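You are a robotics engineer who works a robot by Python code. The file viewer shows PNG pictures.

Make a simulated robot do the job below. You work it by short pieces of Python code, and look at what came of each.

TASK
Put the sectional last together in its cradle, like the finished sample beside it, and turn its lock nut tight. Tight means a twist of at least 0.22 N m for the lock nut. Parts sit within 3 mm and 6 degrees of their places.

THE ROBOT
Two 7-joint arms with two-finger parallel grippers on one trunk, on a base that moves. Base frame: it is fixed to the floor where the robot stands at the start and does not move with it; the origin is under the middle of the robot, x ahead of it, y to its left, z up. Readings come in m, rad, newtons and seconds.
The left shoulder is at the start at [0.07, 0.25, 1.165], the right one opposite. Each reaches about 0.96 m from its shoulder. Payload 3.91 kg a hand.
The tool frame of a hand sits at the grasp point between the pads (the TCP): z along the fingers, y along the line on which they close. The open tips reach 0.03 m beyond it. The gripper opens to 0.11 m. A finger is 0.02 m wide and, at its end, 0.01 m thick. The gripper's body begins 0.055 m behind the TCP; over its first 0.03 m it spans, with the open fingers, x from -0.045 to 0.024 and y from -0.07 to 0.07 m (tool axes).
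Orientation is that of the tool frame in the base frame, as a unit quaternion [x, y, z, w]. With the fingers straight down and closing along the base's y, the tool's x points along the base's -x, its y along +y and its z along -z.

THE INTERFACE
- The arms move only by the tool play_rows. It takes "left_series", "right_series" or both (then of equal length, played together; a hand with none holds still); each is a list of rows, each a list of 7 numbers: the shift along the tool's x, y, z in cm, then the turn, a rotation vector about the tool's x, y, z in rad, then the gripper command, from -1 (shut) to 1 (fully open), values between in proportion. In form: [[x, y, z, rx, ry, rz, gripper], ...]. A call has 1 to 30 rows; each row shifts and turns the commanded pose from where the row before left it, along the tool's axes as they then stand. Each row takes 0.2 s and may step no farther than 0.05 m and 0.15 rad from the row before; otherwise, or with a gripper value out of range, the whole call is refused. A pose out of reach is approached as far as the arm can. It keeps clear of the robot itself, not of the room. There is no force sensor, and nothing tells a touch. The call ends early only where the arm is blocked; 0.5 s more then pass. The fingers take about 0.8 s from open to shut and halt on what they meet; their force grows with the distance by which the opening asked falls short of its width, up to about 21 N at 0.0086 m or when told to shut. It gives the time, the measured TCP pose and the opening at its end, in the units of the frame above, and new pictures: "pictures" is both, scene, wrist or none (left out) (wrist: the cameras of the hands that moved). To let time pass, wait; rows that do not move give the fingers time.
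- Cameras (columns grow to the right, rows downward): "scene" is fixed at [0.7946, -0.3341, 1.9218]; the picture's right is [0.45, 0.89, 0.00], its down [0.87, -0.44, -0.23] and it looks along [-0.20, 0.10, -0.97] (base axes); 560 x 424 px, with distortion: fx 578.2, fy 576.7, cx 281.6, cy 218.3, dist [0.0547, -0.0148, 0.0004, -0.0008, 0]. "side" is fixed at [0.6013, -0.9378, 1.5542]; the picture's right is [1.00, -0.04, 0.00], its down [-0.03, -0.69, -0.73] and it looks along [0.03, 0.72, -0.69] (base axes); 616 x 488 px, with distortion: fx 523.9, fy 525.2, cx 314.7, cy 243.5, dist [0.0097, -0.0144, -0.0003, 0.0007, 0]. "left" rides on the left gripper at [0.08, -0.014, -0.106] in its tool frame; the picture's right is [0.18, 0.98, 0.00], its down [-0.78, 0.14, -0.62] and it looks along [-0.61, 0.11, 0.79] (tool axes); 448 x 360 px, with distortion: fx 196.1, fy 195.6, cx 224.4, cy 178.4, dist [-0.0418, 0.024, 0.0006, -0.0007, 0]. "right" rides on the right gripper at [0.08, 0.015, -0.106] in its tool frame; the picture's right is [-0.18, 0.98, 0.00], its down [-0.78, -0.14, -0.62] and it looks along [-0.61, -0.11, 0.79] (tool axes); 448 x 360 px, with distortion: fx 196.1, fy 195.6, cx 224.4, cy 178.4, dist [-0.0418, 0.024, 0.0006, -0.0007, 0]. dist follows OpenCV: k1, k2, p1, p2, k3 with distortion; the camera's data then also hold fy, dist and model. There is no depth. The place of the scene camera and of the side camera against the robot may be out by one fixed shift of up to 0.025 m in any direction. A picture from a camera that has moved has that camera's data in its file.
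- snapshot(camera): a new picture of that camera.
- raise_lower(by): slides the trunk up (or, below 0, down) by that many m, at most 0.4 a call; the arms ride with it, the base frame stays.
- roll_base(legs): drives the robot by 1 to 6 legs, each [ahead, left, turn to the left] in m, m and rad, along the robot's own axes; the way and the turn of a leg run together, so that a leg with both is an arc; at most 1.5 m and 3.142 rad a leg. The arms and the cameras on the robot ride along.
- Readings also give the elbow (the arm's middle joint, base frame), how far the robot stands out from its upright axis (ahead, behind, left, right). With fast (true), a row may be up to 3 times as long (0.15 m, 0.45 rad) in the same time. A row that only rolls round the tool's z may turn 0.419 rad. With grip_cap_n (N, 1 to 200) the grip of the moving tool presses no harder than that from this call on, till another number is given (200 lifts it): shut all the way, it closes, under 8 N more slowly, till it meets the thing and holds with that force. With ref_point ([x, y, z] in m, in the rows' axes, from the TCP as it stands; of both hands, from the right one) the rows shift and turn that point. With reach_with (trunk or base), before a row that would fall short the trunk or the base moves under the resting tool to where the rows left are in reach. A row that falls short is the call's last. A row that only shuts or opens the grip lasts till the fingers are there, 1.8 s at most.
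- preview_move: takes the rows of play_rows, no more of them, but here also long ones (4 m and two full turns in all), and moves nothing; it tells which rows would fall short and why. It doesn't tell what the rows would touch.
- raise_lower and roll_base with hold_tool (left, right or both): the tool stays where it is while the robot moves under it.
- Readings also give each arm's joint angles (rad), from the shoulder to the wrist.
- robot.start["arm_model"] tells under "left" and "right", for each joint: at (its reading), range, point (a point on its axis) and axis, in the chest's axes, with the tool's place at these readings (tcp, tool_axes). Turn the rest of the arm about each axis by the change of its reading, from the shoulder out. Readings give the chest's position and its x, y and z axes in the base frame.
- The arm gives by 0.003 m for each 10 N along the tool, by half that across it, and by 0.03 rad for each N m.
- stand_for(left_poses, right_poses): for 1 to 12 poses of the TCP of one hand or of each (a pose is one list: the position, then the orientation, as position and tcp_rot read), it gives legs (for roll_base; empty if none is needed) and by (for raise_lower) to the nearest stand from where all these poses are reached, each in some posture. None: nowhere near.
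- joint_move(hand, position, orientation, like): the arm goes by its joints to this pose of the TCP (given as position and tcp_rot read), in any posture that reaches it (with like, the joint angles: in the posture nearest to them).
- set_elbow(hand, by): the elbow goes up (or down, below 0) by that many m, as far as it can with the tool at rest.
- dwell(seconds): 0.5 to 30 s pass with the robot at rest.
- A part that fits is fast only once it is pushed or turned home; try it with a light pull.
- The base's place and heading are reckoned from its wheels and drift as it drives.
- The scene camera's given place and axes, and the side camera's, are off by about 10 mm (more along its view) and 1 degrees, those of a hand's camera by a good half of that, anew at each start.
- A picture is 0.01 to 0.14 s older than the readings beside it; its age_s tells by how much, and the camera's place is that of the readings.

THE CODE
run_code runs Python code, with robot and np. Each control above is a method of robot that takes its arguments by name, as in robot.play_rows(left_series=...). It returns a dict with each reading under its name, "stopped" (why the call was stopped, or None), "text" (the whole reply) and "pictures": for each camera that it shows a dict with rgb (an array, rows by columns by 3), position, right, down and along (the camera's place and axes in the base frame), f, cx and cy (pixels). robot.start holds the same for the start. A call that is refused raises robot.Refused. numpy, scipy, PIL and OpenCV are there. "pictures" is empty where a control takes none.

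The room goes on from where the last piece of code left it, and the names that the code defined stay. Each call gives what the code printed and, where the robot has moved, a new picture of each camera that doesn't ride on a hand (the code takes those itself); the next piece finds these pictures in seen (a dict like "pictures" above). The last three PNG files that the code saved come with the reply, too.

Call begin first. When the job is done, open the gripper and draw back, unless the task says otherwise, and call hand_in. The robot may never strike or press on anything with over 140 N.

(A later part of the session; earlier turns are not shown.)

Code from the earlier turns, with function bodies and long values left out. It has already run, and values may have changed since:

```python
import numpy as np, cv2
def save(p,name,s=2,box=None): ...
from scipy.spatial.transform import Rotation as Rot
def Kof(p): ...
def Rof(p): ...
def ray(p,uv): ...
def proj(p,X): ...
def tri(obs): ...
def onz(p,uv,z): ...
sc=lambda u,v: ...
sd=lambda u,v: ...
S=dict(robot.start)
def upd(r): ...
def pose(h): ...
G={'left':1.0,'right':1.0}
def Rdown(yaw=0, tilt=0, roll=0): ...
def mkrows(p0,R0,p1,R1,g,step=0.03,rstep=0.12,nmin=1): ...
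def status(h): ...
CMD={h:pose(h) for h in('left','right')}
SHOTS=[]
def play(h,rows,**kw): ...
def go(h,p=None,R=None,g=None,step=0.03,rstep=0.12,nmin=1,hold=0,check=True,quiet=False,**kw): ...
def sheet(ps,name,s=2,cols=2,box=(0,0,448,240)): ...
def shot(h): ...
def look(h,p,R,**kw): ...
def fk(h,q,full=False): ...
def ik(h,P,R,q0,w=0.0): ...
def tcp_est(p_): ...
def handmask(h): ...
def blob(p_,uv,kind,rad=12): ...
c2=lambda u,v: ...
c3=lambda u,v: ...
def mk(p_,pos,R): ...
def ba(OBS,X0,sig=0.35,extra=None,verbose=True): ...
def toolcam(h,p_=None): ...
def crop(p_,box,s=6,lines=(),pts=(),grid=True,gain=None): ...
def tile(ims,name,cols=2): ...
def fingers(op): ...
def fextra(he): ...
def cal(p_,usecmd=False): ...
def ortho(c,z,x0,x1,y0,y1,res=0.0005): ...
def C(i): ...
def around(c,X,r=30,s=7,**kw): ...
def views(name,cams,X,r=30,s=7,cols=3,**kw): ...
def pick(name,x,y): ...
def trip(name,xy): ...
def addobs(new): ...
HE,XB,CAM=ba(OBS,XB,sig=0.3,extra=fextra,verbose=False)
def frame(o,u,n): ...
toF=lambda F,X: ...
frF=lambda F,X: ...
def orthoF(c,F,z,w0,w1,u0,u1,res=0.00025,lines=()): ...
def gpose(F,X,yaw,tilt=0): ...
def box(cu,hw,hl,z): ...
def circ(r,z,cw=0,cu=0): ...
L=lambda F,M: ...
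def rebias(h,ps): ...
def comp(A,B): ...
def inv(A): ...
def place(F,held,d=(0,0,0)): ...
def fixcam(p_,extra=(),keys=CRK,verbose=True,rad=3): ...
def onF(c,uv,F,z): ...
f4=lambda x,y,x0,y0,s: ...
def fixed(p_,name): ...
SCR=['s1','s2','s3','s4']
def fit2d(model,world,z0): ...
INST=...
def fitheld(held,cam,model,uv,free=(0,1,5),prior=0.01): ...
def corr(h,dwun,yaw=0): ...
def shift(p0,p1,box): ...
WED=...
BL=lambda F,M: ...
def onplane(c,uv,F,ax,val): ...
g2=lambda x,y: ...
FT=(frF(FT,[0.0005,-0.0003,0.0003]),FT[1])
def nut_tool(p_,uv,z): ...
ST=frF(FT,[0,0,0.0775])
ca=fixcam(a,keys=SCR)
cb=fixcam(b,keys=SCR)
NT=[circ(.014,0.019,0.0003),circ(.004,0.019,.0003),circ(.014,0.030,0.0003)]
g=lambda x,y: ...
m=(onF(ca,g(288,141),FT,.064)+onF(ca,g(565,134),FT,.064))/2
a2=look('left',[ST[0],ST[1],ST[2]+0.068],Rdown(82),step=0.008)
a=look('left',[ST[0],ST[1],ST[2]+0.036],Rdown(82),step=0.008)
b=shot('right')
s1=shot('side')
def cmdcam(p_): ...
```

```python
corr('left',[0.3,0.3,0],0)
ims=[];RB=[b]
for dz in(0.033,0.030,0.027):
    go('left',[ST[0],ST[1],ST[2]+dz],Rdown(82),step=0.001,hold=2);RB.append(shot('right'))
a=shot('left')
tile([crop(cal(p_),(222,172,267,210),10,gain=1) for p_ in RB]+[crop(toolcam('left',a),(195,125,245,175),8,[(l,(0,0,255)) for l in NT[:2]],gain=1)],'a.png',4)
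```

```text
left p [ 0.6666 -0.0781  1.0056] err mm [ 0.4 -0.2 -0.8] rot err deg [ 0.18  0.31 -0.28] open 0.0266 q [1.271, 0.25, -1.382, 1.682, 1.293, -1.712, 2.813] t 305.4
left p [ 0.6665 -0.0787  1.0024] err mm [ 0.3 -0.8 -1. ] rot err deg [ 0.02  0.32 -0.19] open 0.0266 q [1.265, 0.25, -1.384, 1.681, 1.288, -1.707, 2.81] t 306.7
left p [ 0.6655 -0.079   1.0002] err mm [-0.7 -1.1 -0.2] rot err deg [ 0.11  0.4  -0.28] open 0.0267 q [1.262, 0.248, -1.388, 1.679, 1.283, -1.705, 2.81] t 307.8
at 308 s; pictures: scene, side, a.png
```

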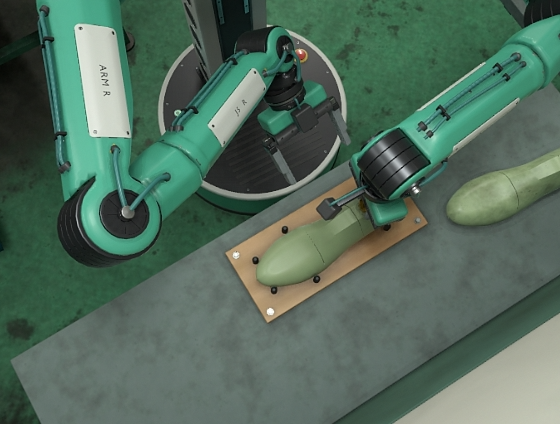

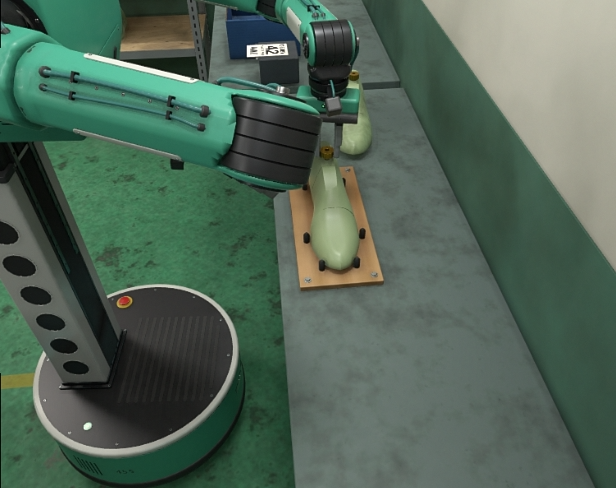

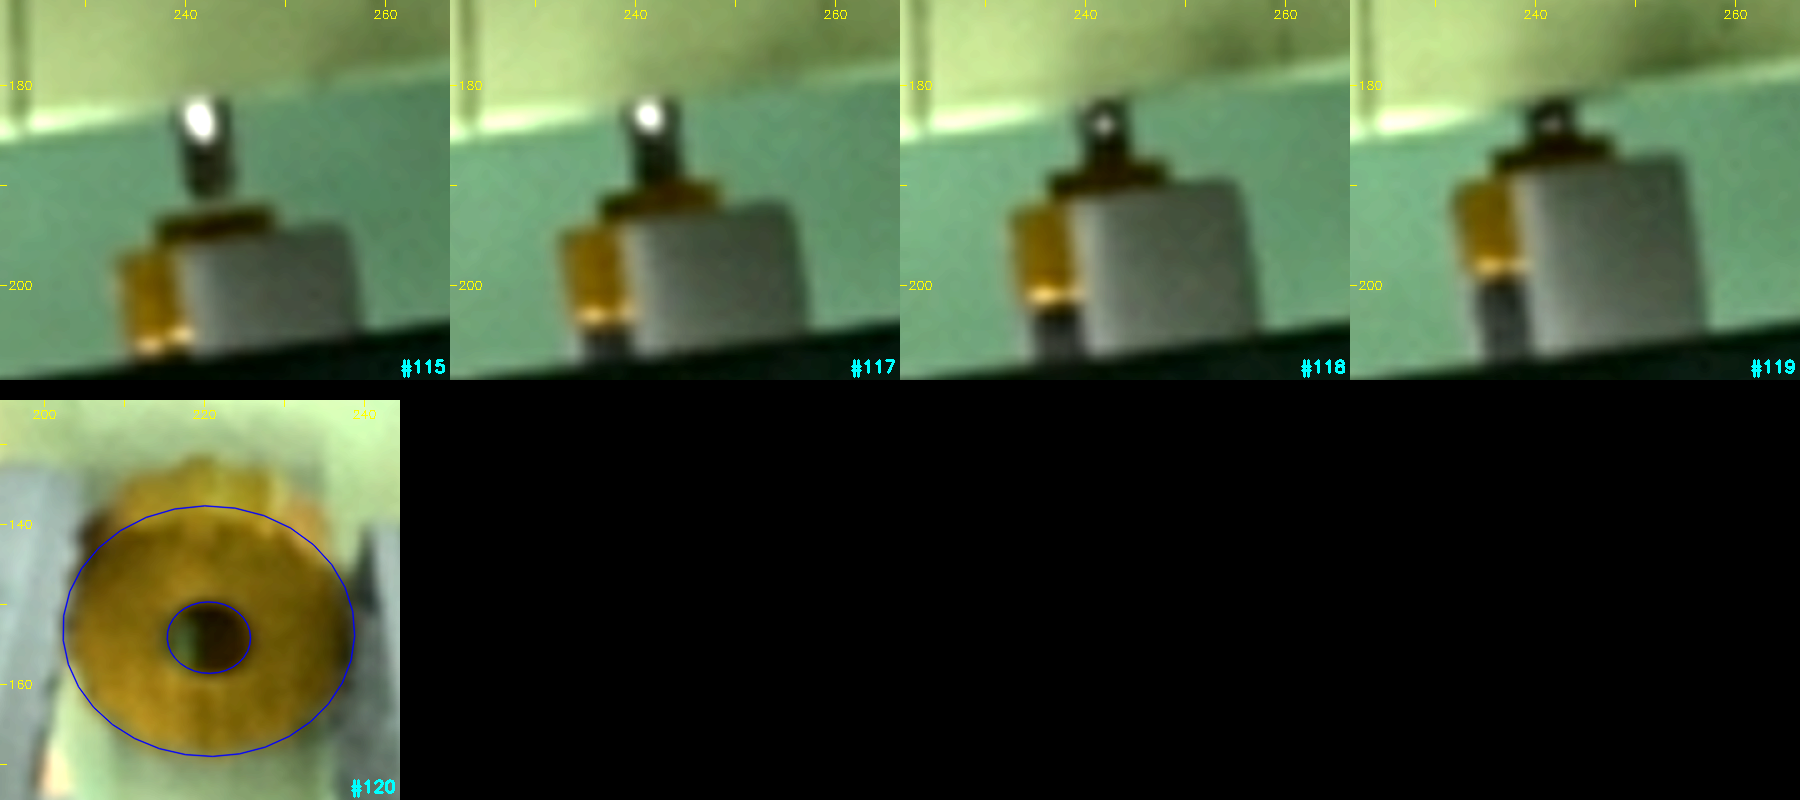

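```python
for dz in(0.025,0.023):
    go('left',[ST[0],ST[1],ST[2]+dz],Rdown(82),step=0.001,hold=2);RB.append(shot('right'));print(shift(RB[3],RB[-1],(244,180,262,196)))
a=shot('left')
tile([crop(cal(p_),(222,172,267,210),10,gain=1) for p_ in RB[3:]]+[crop(toolcam('left',a),(195,125,245,175),8,[(l,(0,0,255)) for l in NT[:2]],gain=1)],'a.png',4)
```

```text
left p [ 0.6659 -0.0781  0.9978] err mm [-0.3 -0.2 -0.6] rot err deg [ 0.11  0.4  -0.19] open 0.0267 q [1.258, 0.248, -1.389, 1.679, 1.279, -1.702, 2.81] t 308.9
[-0.2  -1.24]
left p [ 0.6659 -0.0781  0.9978] err mm [-0.3 -0.2  1.4] rot err deg [-0.06  0.25 -0.19] open 0.0267 q [1.258, 0.25, -1.389, 1.679, 1.278, -1.702, 2.81] t 310.0
[ 0.01 -1.2 ]
at 310 s; pictures: scene, side, a.png
```

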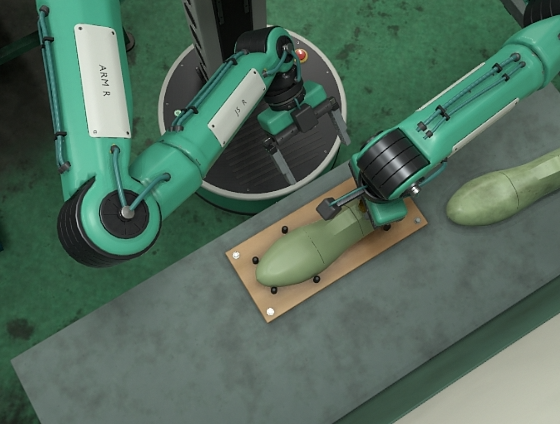

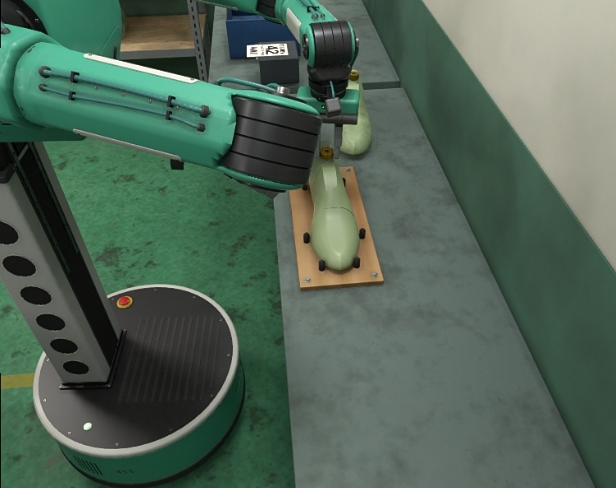

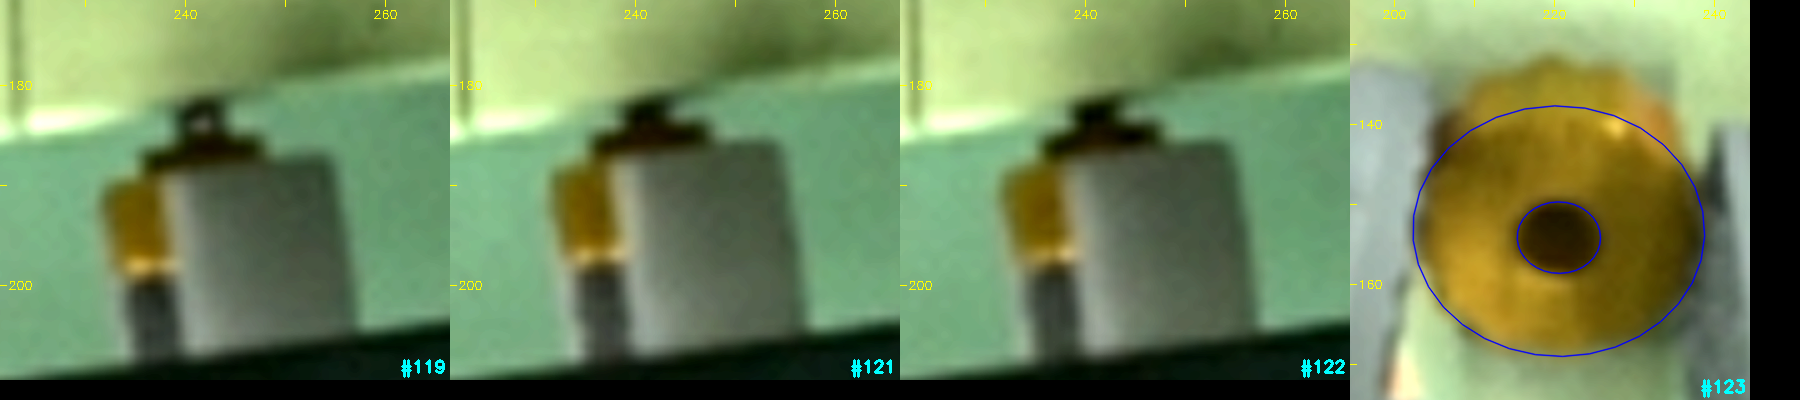

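```python
YAW=82.0
def turn(deg,dz=0,rstep=0.2,hold=2,**kw):
    global YAW
    p0,R0=CMD['left'];n=int(np.ceil(abs(np.radians(deg))/rstep))
    rows=[[0,0,0,0,0,float(np.radians(deg)/n),float(G['left'])] for i in range(n)]
    if dz:
        n=int(np.ceil(abs(np.radians(deg))/min(rstep,0.14)));rows=[[0,0,float(dz*100/n),0,0,float(np.radians(deg)/n),float(G['left'])] for i in range(n)]
    r=play('left',rows+[[0,0,0,0,0,0,float(G['left'])]]*hold,**kw)
    CMD['left']=(p0+R0.apply([0,0,dz]),R0*Rot.from_rotvec([0,0,np.radians(deg)]));YAW-=deg
    status('left')
    if r['stopped']: raise RuntimeError(r['text'])
LA=[a];RB=[RB[-1]]
for i in range(2):
    turn(90,0.0004);LA.append(shot('left'));RB.append(shot('right'))
def nutsheet(LA,RB,name='a.png'):
    tile([crop(cal(p_),(219,170,264,210),10,gain=1) for p_ in RB]+[crop(toolcam('left',p_),(196,125,246,175),9,gain=1) for p_ in LA],name,len(RB))
nutsheet(LA,RB)
```

```text
left p [ 0.666  -0.0781  0.9974] err mm [-0.2 -0.2  1.4] rot err deg [ 0.02  0.34 -0.15] open 0.0266 q [1.346, 0.262, -1.494, 1.679, 1.358, -1.609, 1.26] t 312.9
left p [ 0.6654 -0.0787  0.9975] err mm [-0.8 -0.8  1.9] rot err deg [ 0.09  0.08 -0.35] open 0.0266 q [1.426, 0.264, -1.588, 1.679, 1.426, -1.532, -0.297] t 316.2
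at 316 s; pictures: scene, side, a.png
```

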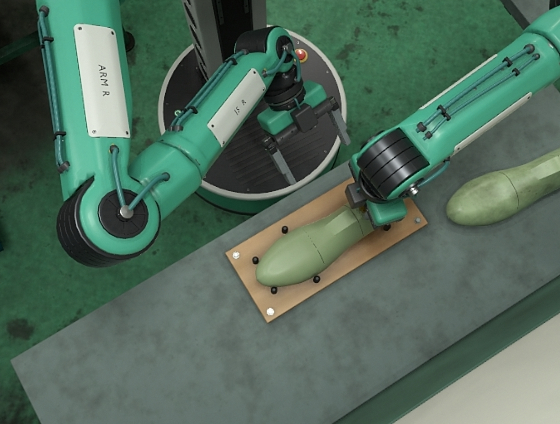

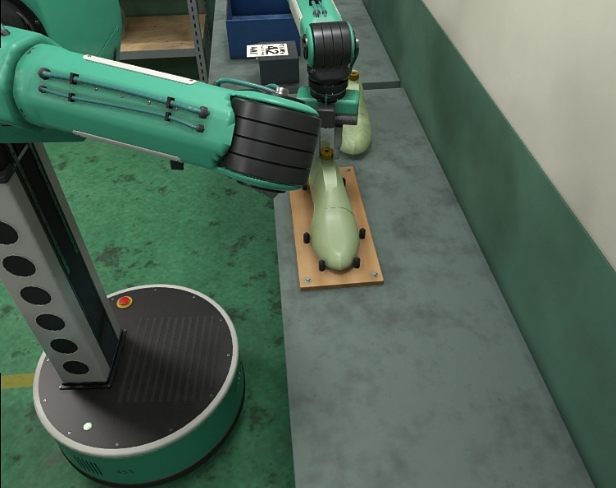

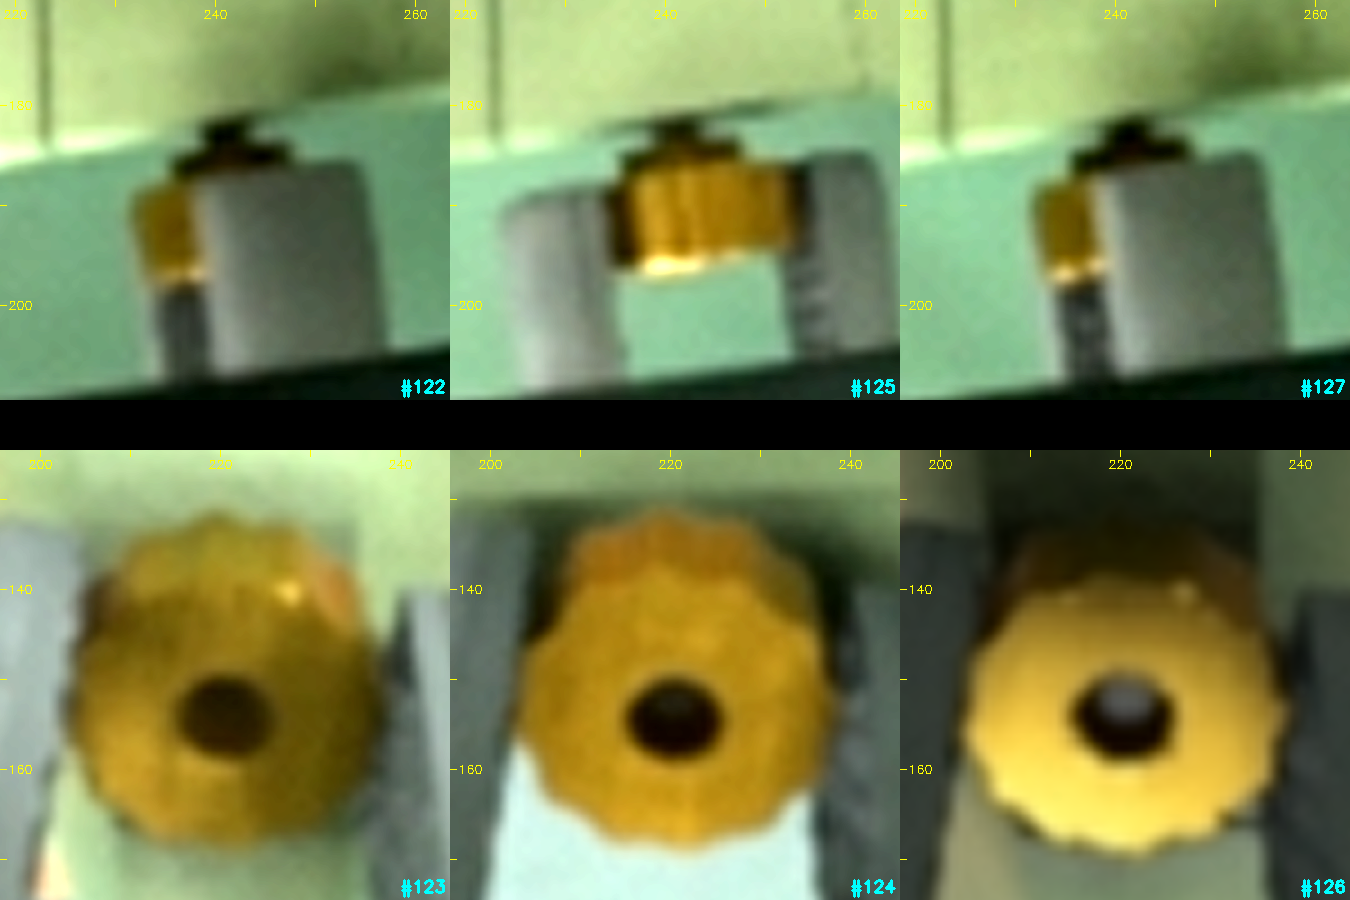

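```python
turn(140,0.0003);LA=[shot('left')];RB=[shot('right')]
def regrip(deg,up):
    go('left',CMD['left'][0]+[0,0,up],None,step=0.001,hold=1,quiet=True)
    go('left',g=-0.25,hold=2,quiet=True)
    turn(-deg,rstep=0.3)
    pa=shot('left')
    go('left',g=-1,hold=2)
    return pa
pa=regrip(320,0.0022);LA+=[pa,shot('left')];RB+=[shot('right')]*2
nutsheet(LA,RB)
```

```text
left p [ 0.6651 -0.0786  0.997 ] err mm [-1.1 -0.7  1.7] rot err deg [ 0.1  -0.06 -0.25] open 0.0266 q [1.492, 0.26, -1.667, 1.684, 1.477, -1.464, -2.728] t 320.2
left p [ 0.6656 -0.0795  0.9991] err mm [-0.6 -1.6  1.6] rot err deg [-0.14  0.33  0.13] open 0.0413 q [1.264, 0.251, -1.396, 1.682, 1.286, -1.693, 2.817] t 326.4
left p [ 0.6663 -0.0778  0.9985] err mm [0.1 0.1 1. ] rot err deg [-0.14  0.33 -0.03] open 0.0273 q [1.264, 0.253, -1.396, 1.681, 1.286, -1.693, 2.815] t 327.4
at 327 s; pictures: scene, side, a.png
```

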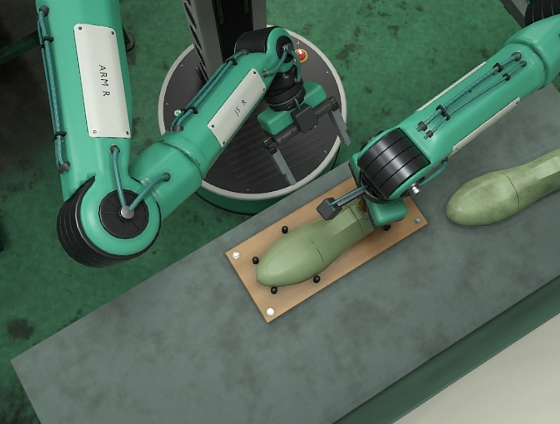

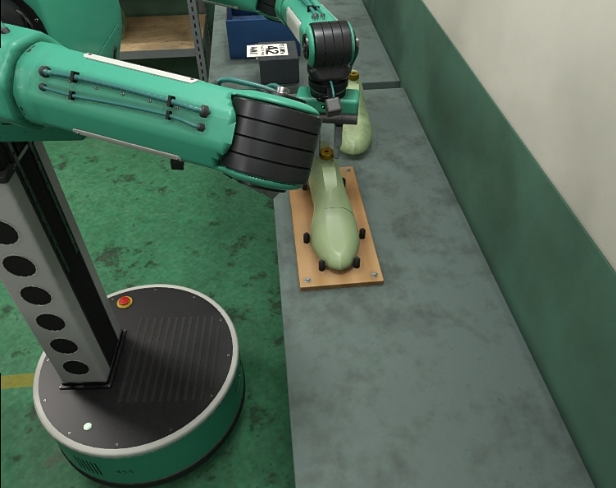

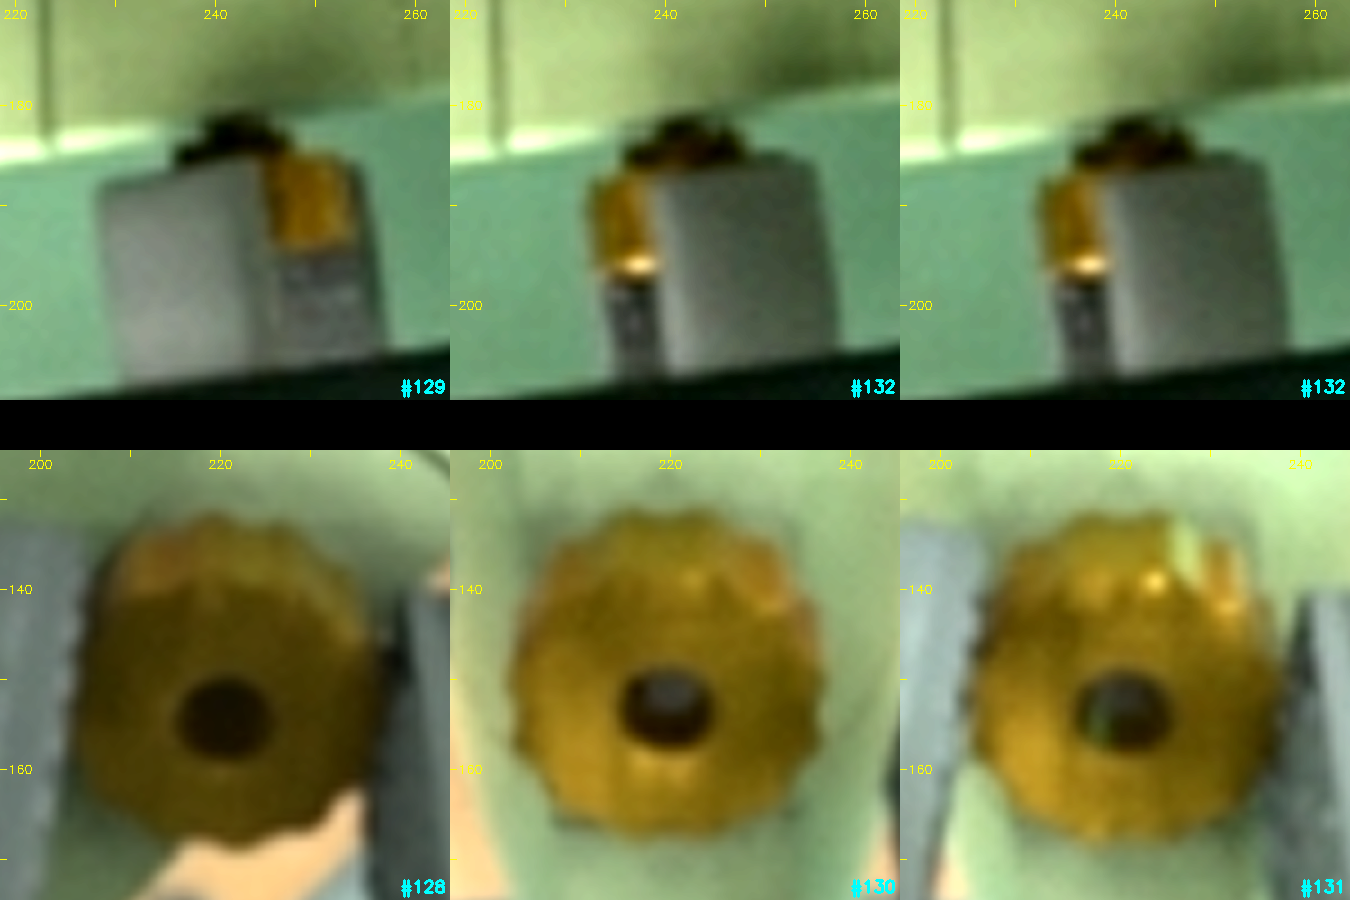

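```python
go('left',CMD['left'][0]+[0,0,-0.0008],None,quiet=True)
LA=[];RB=[]
for d in(90,90,90,40):
    turn(d,0.00125*d/360);LA.append(shot('left'));RB.append(shot('right'))
nutsheet(LA,RB)
```

```text
left p [ 0.6669 -0.0774  0.998 ] err mm [0.7 0.5 1.6] rot err deg [ 0.14  0.34 -0.38] open 0.0272 q [1.361, 0.262, -1.511, 1.679, 1.374, -1.599, 1.26] t 330.7
left p [ 0.6669 -0.0773  0.9976] err mm [0.7 0.6 1.5] rot err deg [ 0.08 -0.09 -0.28] open 0.0272 q [1.424, 0.264, -1.587, 1.682, 1.417, -1.534, -0.291] t 333.6
left p [ 0.6664 -0.0786  0.9974] err mm [ 0.2 -0.7  1.6] rot err deg [ 0.01  0.11 -0.38] open 0.0272 q [1.464, 0.262, -1.639, 1.681, 1.454, -1.487, -1.861] t 336.5
left p [ 0.6669 -0.0785  0.9973] err mm [ 0.7 -0.6  1.7] rot err deg [ 0.15  0.06 -0.16] open 0.0272 q [1.475, 0.258, -1.665, 1.677, 1.463, -1.464, -2.552] t 338.0
at 338 s; pictures: scene, side, a.png
```

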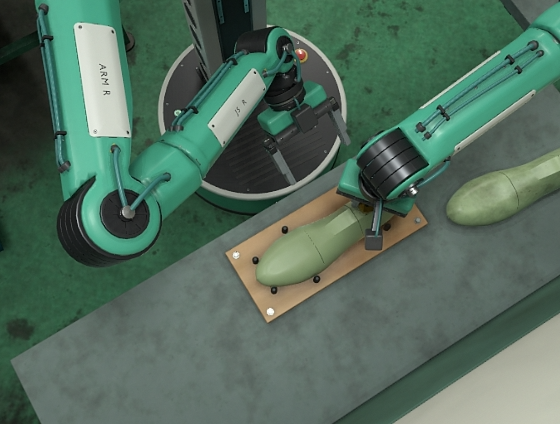

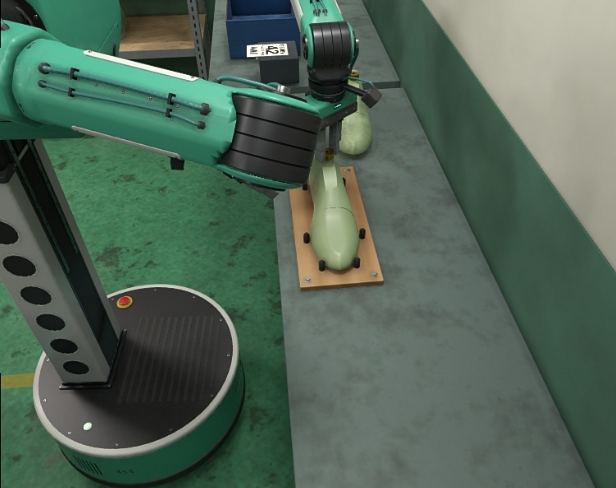

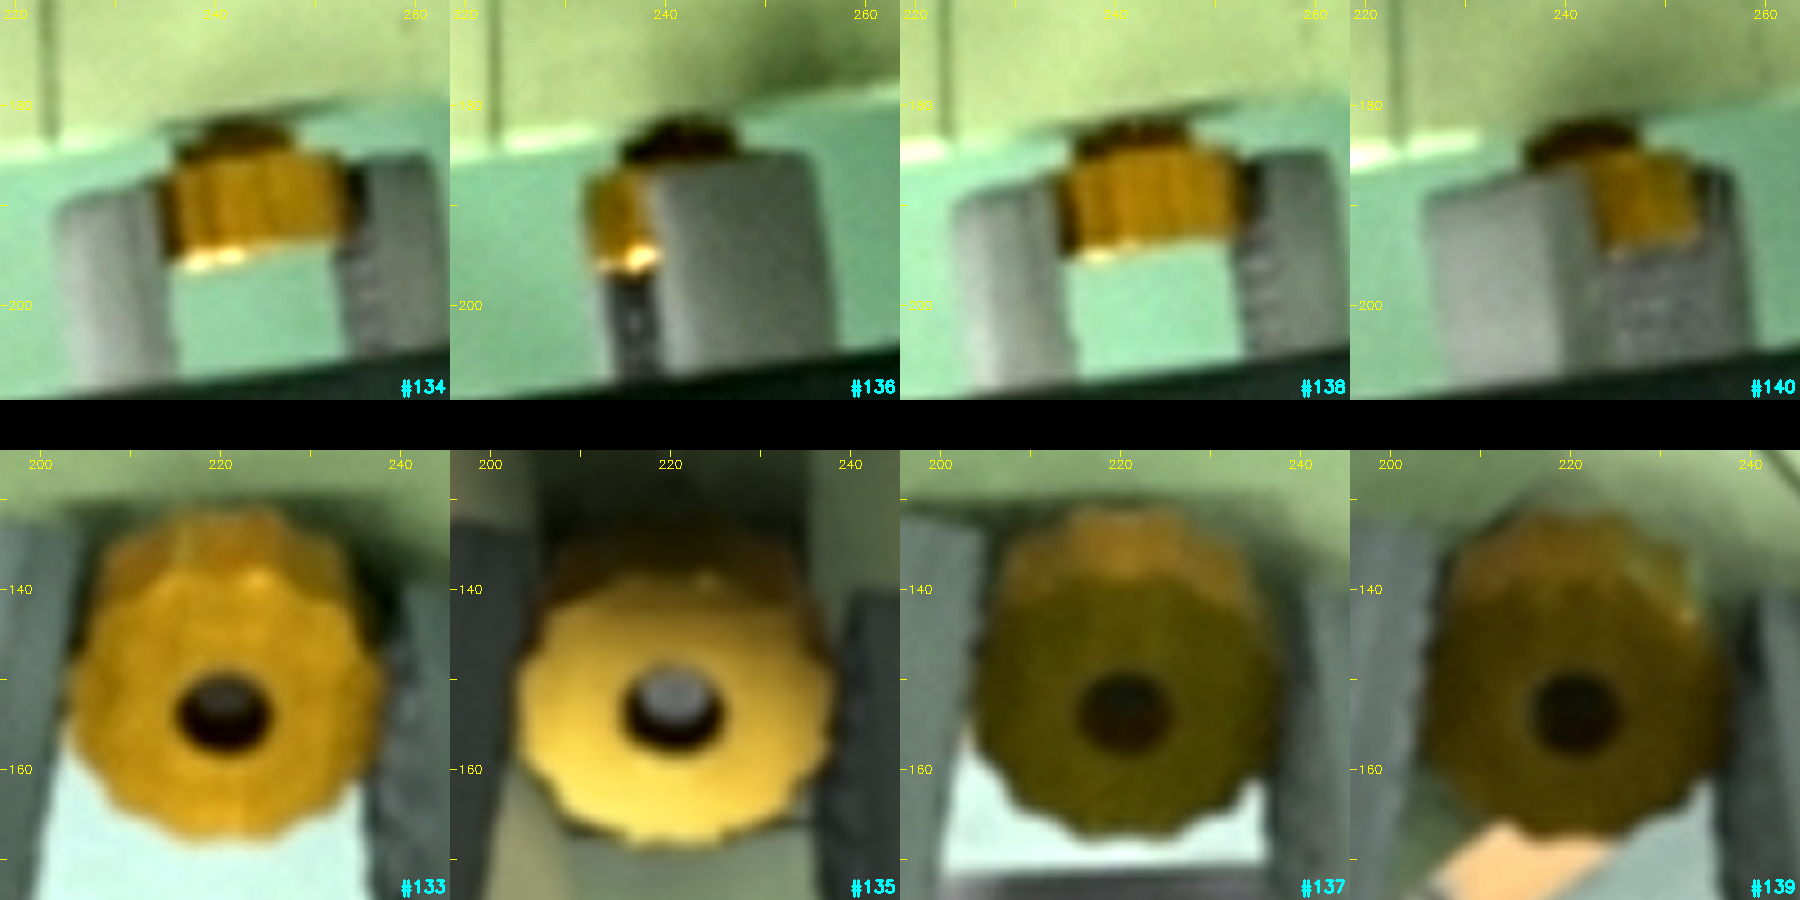

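```python
pa=regrip(310,0.0006)
LA=[shot('left')];RB=[shot('right')]
for d in(100,100,100):
    turn(d,0.001*d/360);LA.append(shot('left'));RB.append(shot('right'))
nutsheet(LA,RB)
```

```text
left p [ 0.6667 -0.0798  0.9976] err mm [ 0.5 -1.9  1.4] rot err deg [-0.06  0.25 -0.19] open 0.0408 q [1.22, 0.244, -1.353, 1.679, 1.244, -1.728, 2.798] t 345.1
left p [ 0.6661 -0.0786  0.9973] err mm [-0.1 -0.7  1.1] rot err deg [-0.13  0.5  -0.28] open 0.0267 q [1.22, 0.244, -1.353, 1.677, 1.244, -1.728, 2.796] t 346.1
left p [ 0.6663 -0.0784  0.997 ] err mm [ 0.1 -0.5  1.1] rot err deg [ 0.28  0.3  -0.17] open 0.0264 q [1.332, 0.26, -1.494, 1.677, 1.344, -1.613, 1.087] t 349.8
left p [ 0.6664 -0.0788  0.9977] err mm [ 0.2 -0.9  2. ] rot err deg [0.29 0.18 0.1 ] open 0.0264 q [1.417, 0.26, -1.585, 1.679, 1.414, -1.541, -0.635] t 353.5
left p [ 0.6661 -0.0787  0.9977] err mm [-0.1 -0.8  2.3] rot err deg [ 0.11 -0.04 -0.17] open 0.0264 q [1.473, 0.26, -1.655, 1.682, 1.459, -1.475, -2.374] t 356.7
at 357 s; pictures: scene, side, a.png
```

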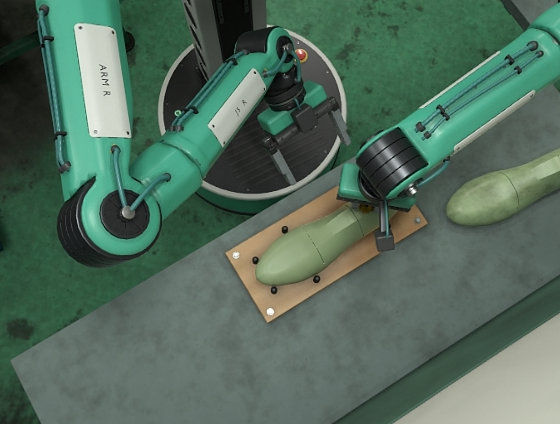

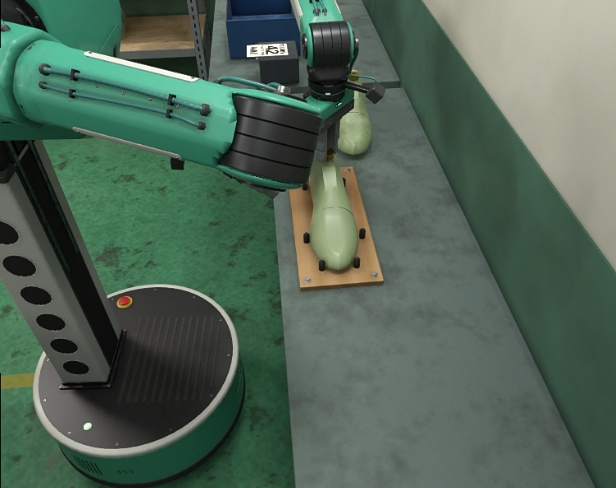

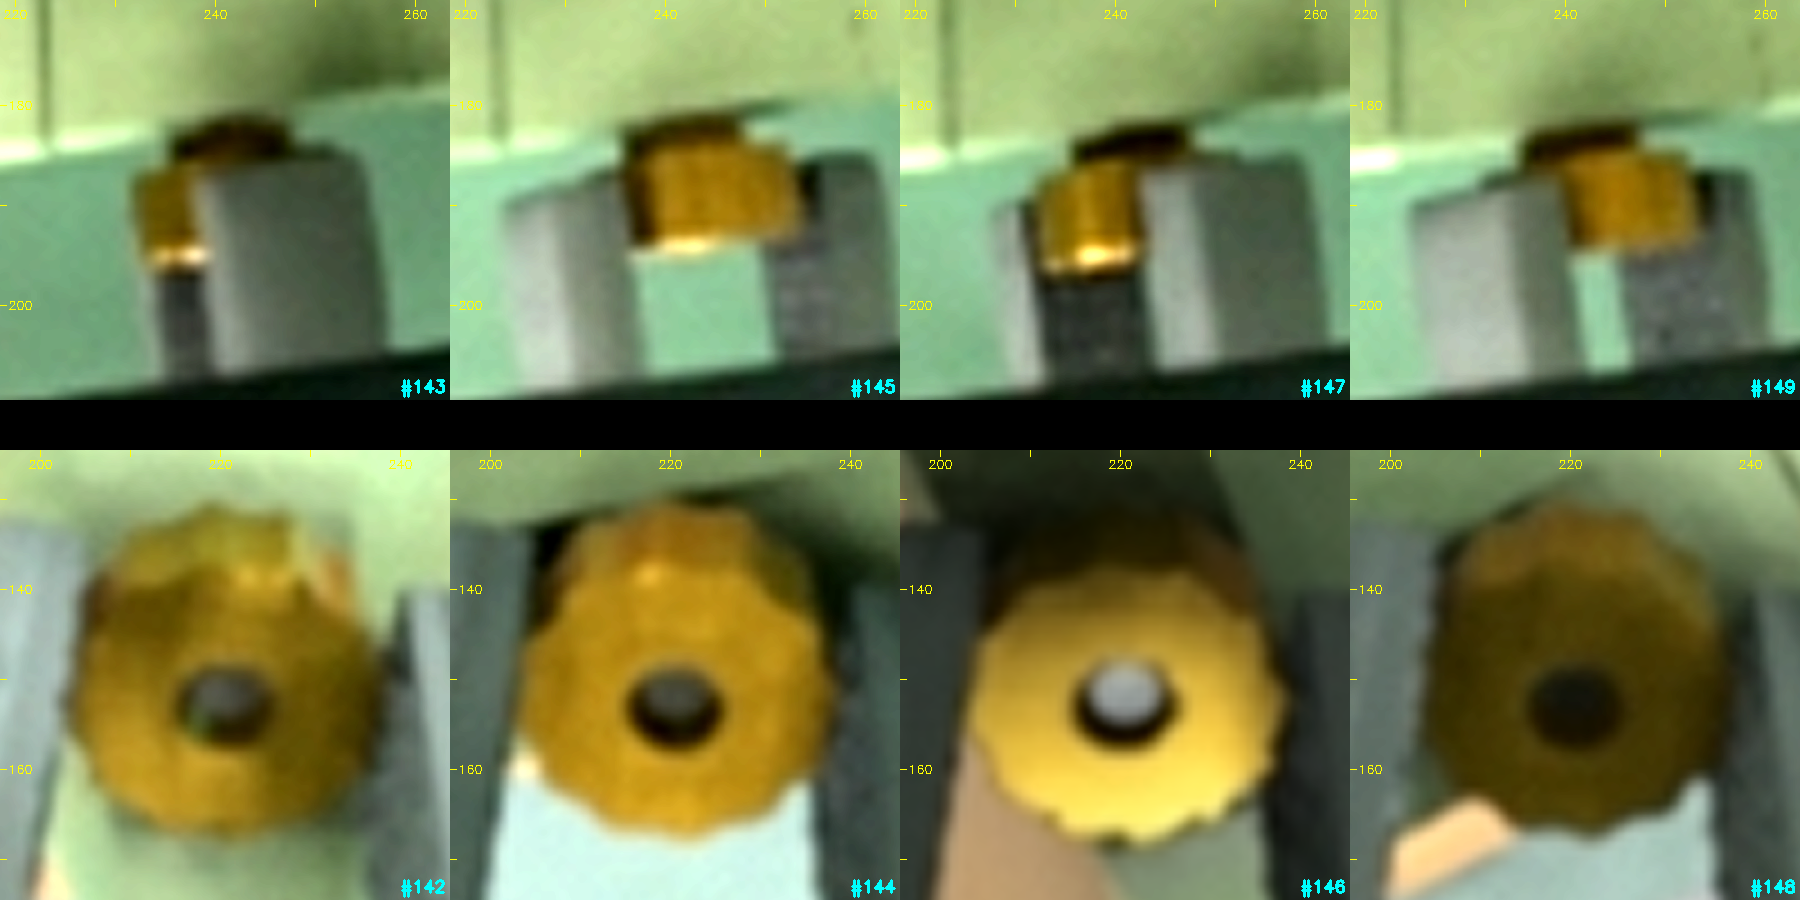

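```python
ref=SHOTS[122]
for i in(127,132,140,143,145,147,149):
    p_=SHOTS[i];out=[]
    for bx in((258,100,292,135),(105,100,140,145),(165,160,200,186),(213,150,232,190),(256,165,285,186),(305,100,335,125)):
        try: out.append(shift(ref,p_,bx))
        except Exception as e: out.append(None)
    print(i,out)
print(S['chest position'])
tile([crop(cal(SHOTS[i]),(90,70,340,215),7,gain=1) for i in(122,149)],'a.png',1)
```

```text
127 [array([ 0.12, -0.12], dtype=float32), array([0.18, 0.01], dtype=float32), array([0.33, 0.14], dtype=float32), array([0.15, 0.21], dtype=float32), array([-0.01, -0.03], dtype=float32), array([ 0.08, -0.05], dtype=float32)]
132 [array([ 0.23, -0.55], dtype=float32), array([ 0.09, -0.29], dtype=float32), array([-3.12, -1.73], dtype=float32), array([-0.06, -0.07], dtype=float32), array([-0.69, -0.04], dtype=float32), array([ 0.07, -0.13], dtype=float32)]
140 [array([0.12, 0.1 ], dtype=float32), array([0.02, 0.14], dtype=float32), None, array([-0.51,  0.75], dtype=float32), array([-0.89,  0.04], dtype=float32), array([0.27, 0.03], dtype=float32)]
143 [array([ 0.11, -0.54], dtype=float32), array([ 0.08, -0.28], dtype=float32), array([ 0.07, -0.16], dtype=float32), array([ 0.08, -0.21], dtype=float32), array([-0.89, -0.04], dtype=float32), array([ 0.03, -0.05], dtype=float32)]
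145 [array([ 0.14, -0.42], dtype=float32), array([ 0.07, -0.27], dtype=float32), array([-19.72,  -9.35], dtype=float32), array([-0.39,  0.73], dtype=float32), array([-0.68, -0.3 ], dtype=float32), array([ 0.05, -0.16], dtype=float32)]
147 [array([0.07, 0.17], dtype=float32), array([-0.15, -0.28], dtype=float32), array([0.2, 0.2], dtype=float32), array([0.24, 0.87], dtype=float32), array([-0.52,  1.06], dtype=float32), array([ 0.09, -0.11], dtype=float32)]
149 [array([-0.05,  0.21], dtype=float32), array([-0.22, -0.48], dtype=float32), None, array([-6.85,  1.9 ], dtype=float32), array([-0.55,  1.21], dtype=float32), array([ 0.25, -0.22], dtype=float32)]
[0.1362, -0.0508, 1.2684]
at 357 s; pictures: none, as the robot has not moved
```

View /workdir/runs/start0/a.png

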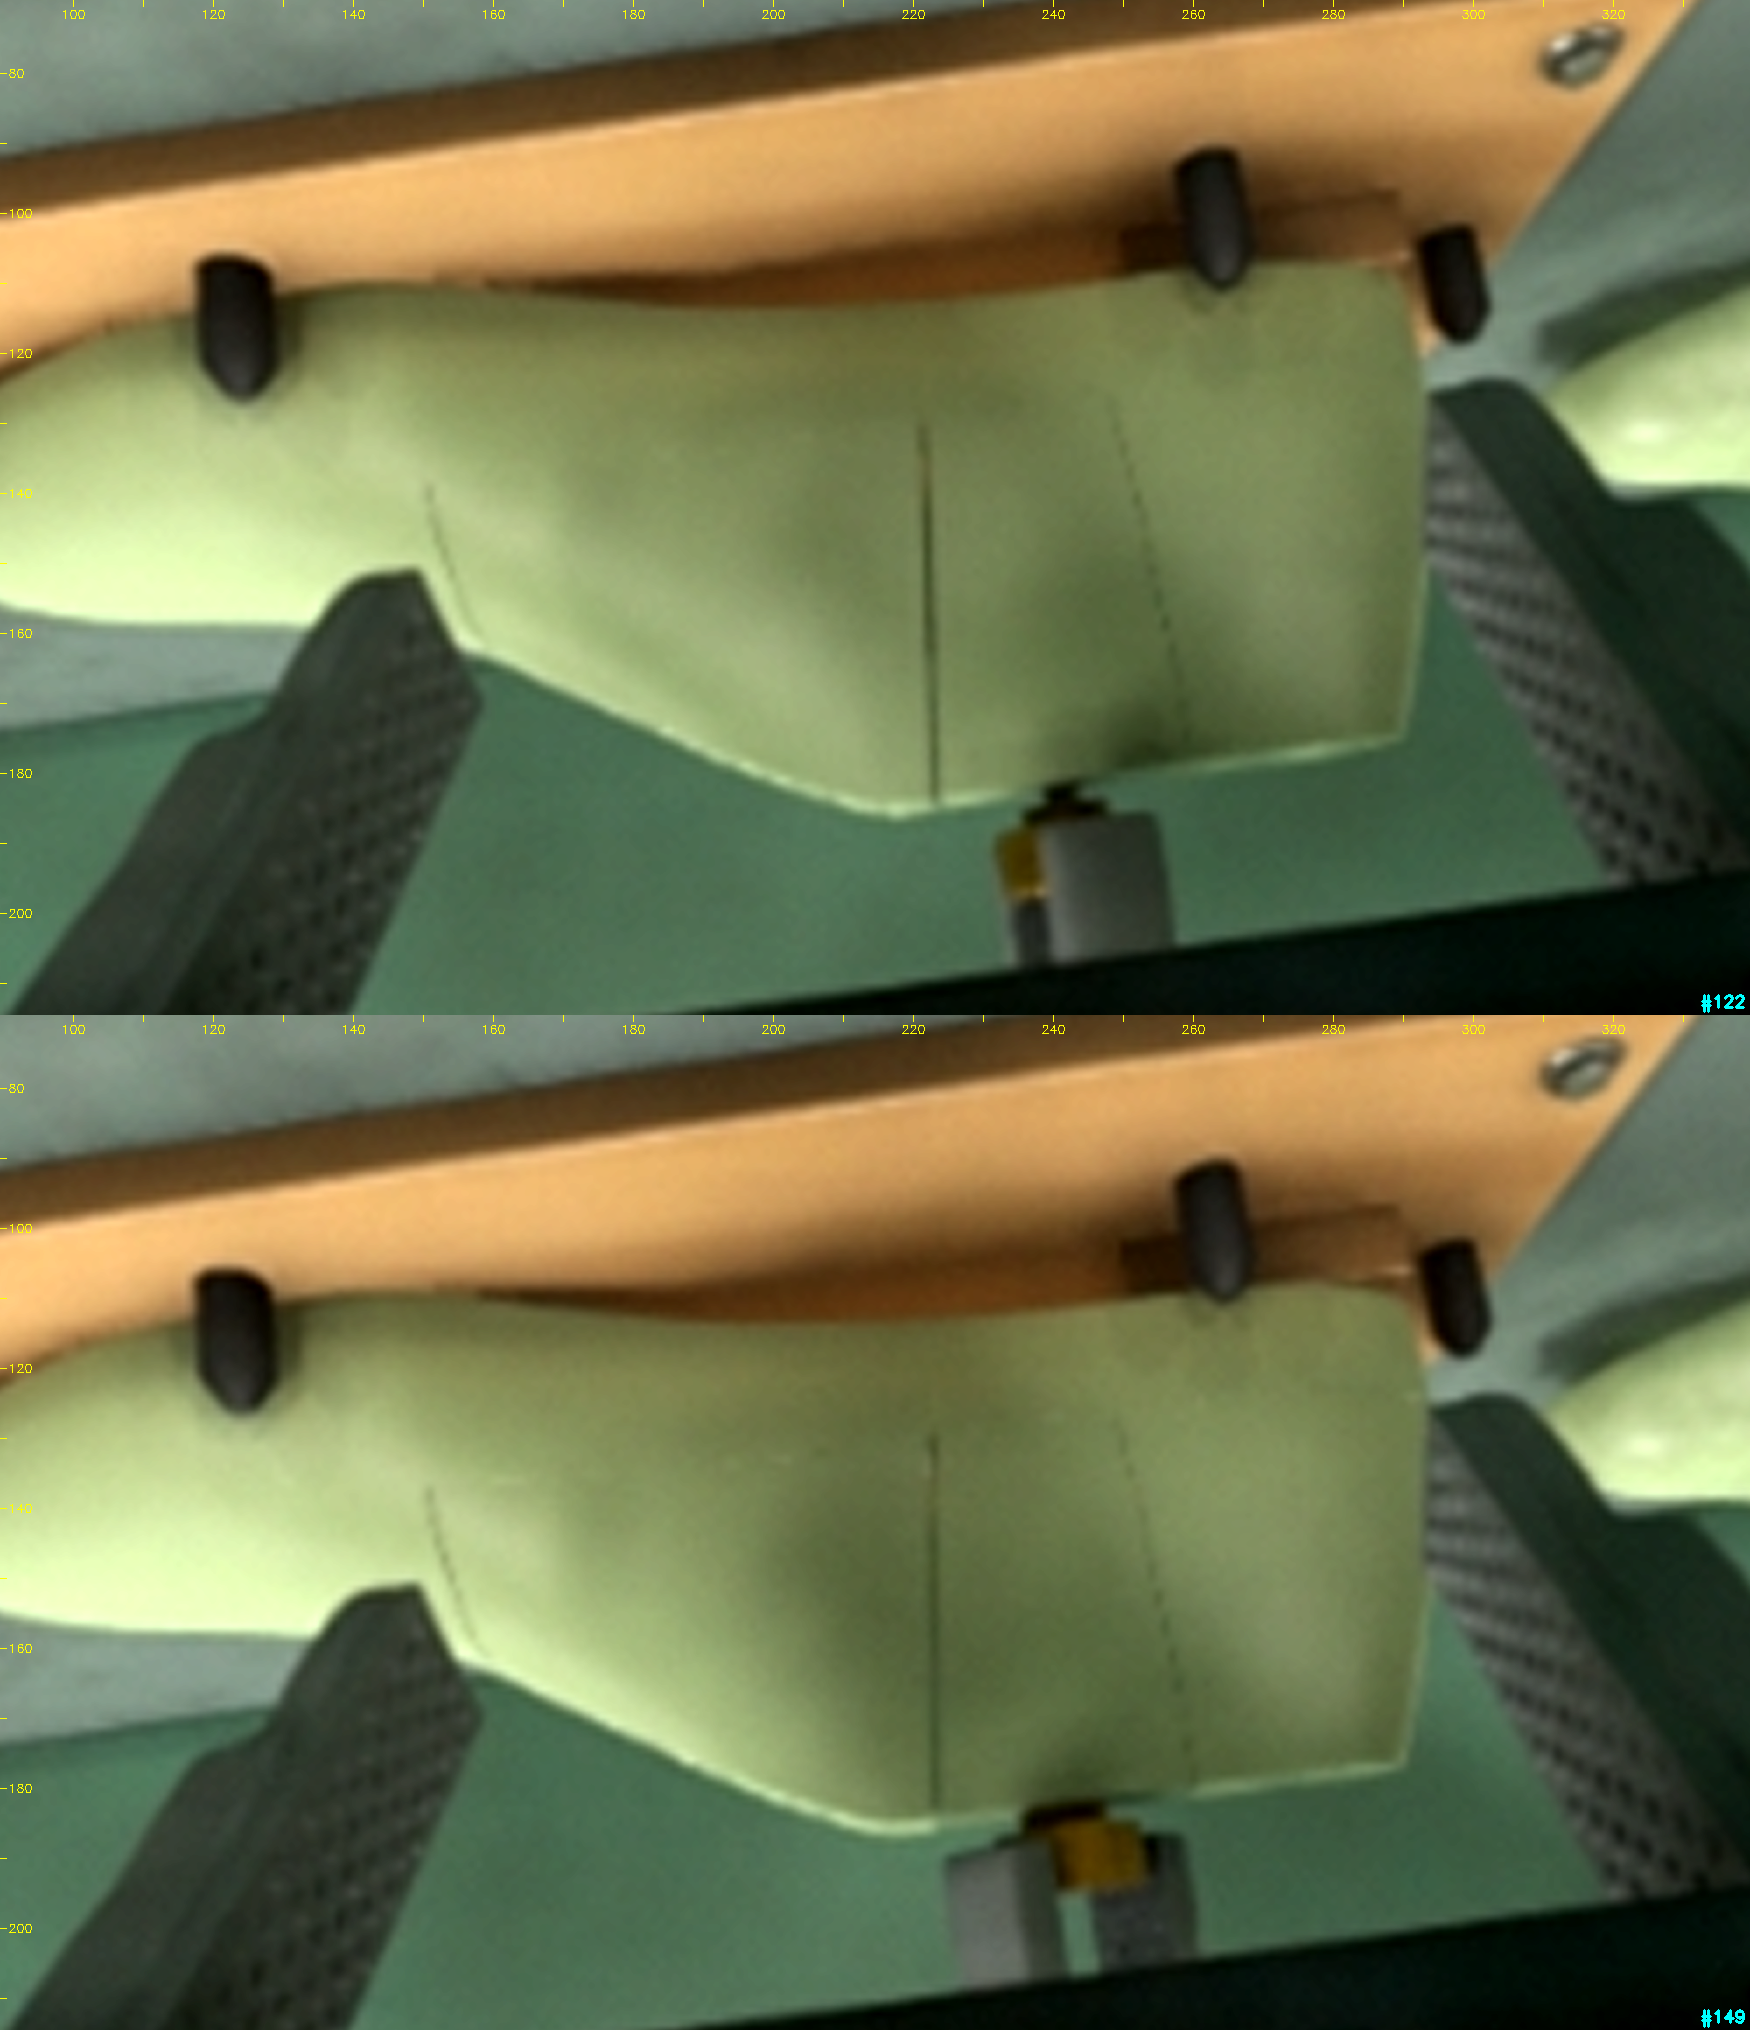

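```python
go('left',g=-0.25,hold=3);p1=shot('right');l1=shot('left')
tile([crop(cal(p_),(195,88,315,200),5.3,gain=1) for p_ in(SHOTS[122],SHOTS[149],p1)],'a.png',3)
tile([crop(toolcam('left',p_),(160,70,290,200),7,gain=1) for p_ in(SHOTS[148],l1)],'b.png',2)
```

```text
left p [ 0.6652 -0.0788  0.9985] err mm [-1.  -0.9  3.1] rot err deg [-0.1   0.4  -0.17] open 0.0413 q [1.47, 0.26, -1.651, 1.677, 1.464, -1.473, -2.379] t 358.8
at 359 s; pictures: scene, side, a.png, b.png
```

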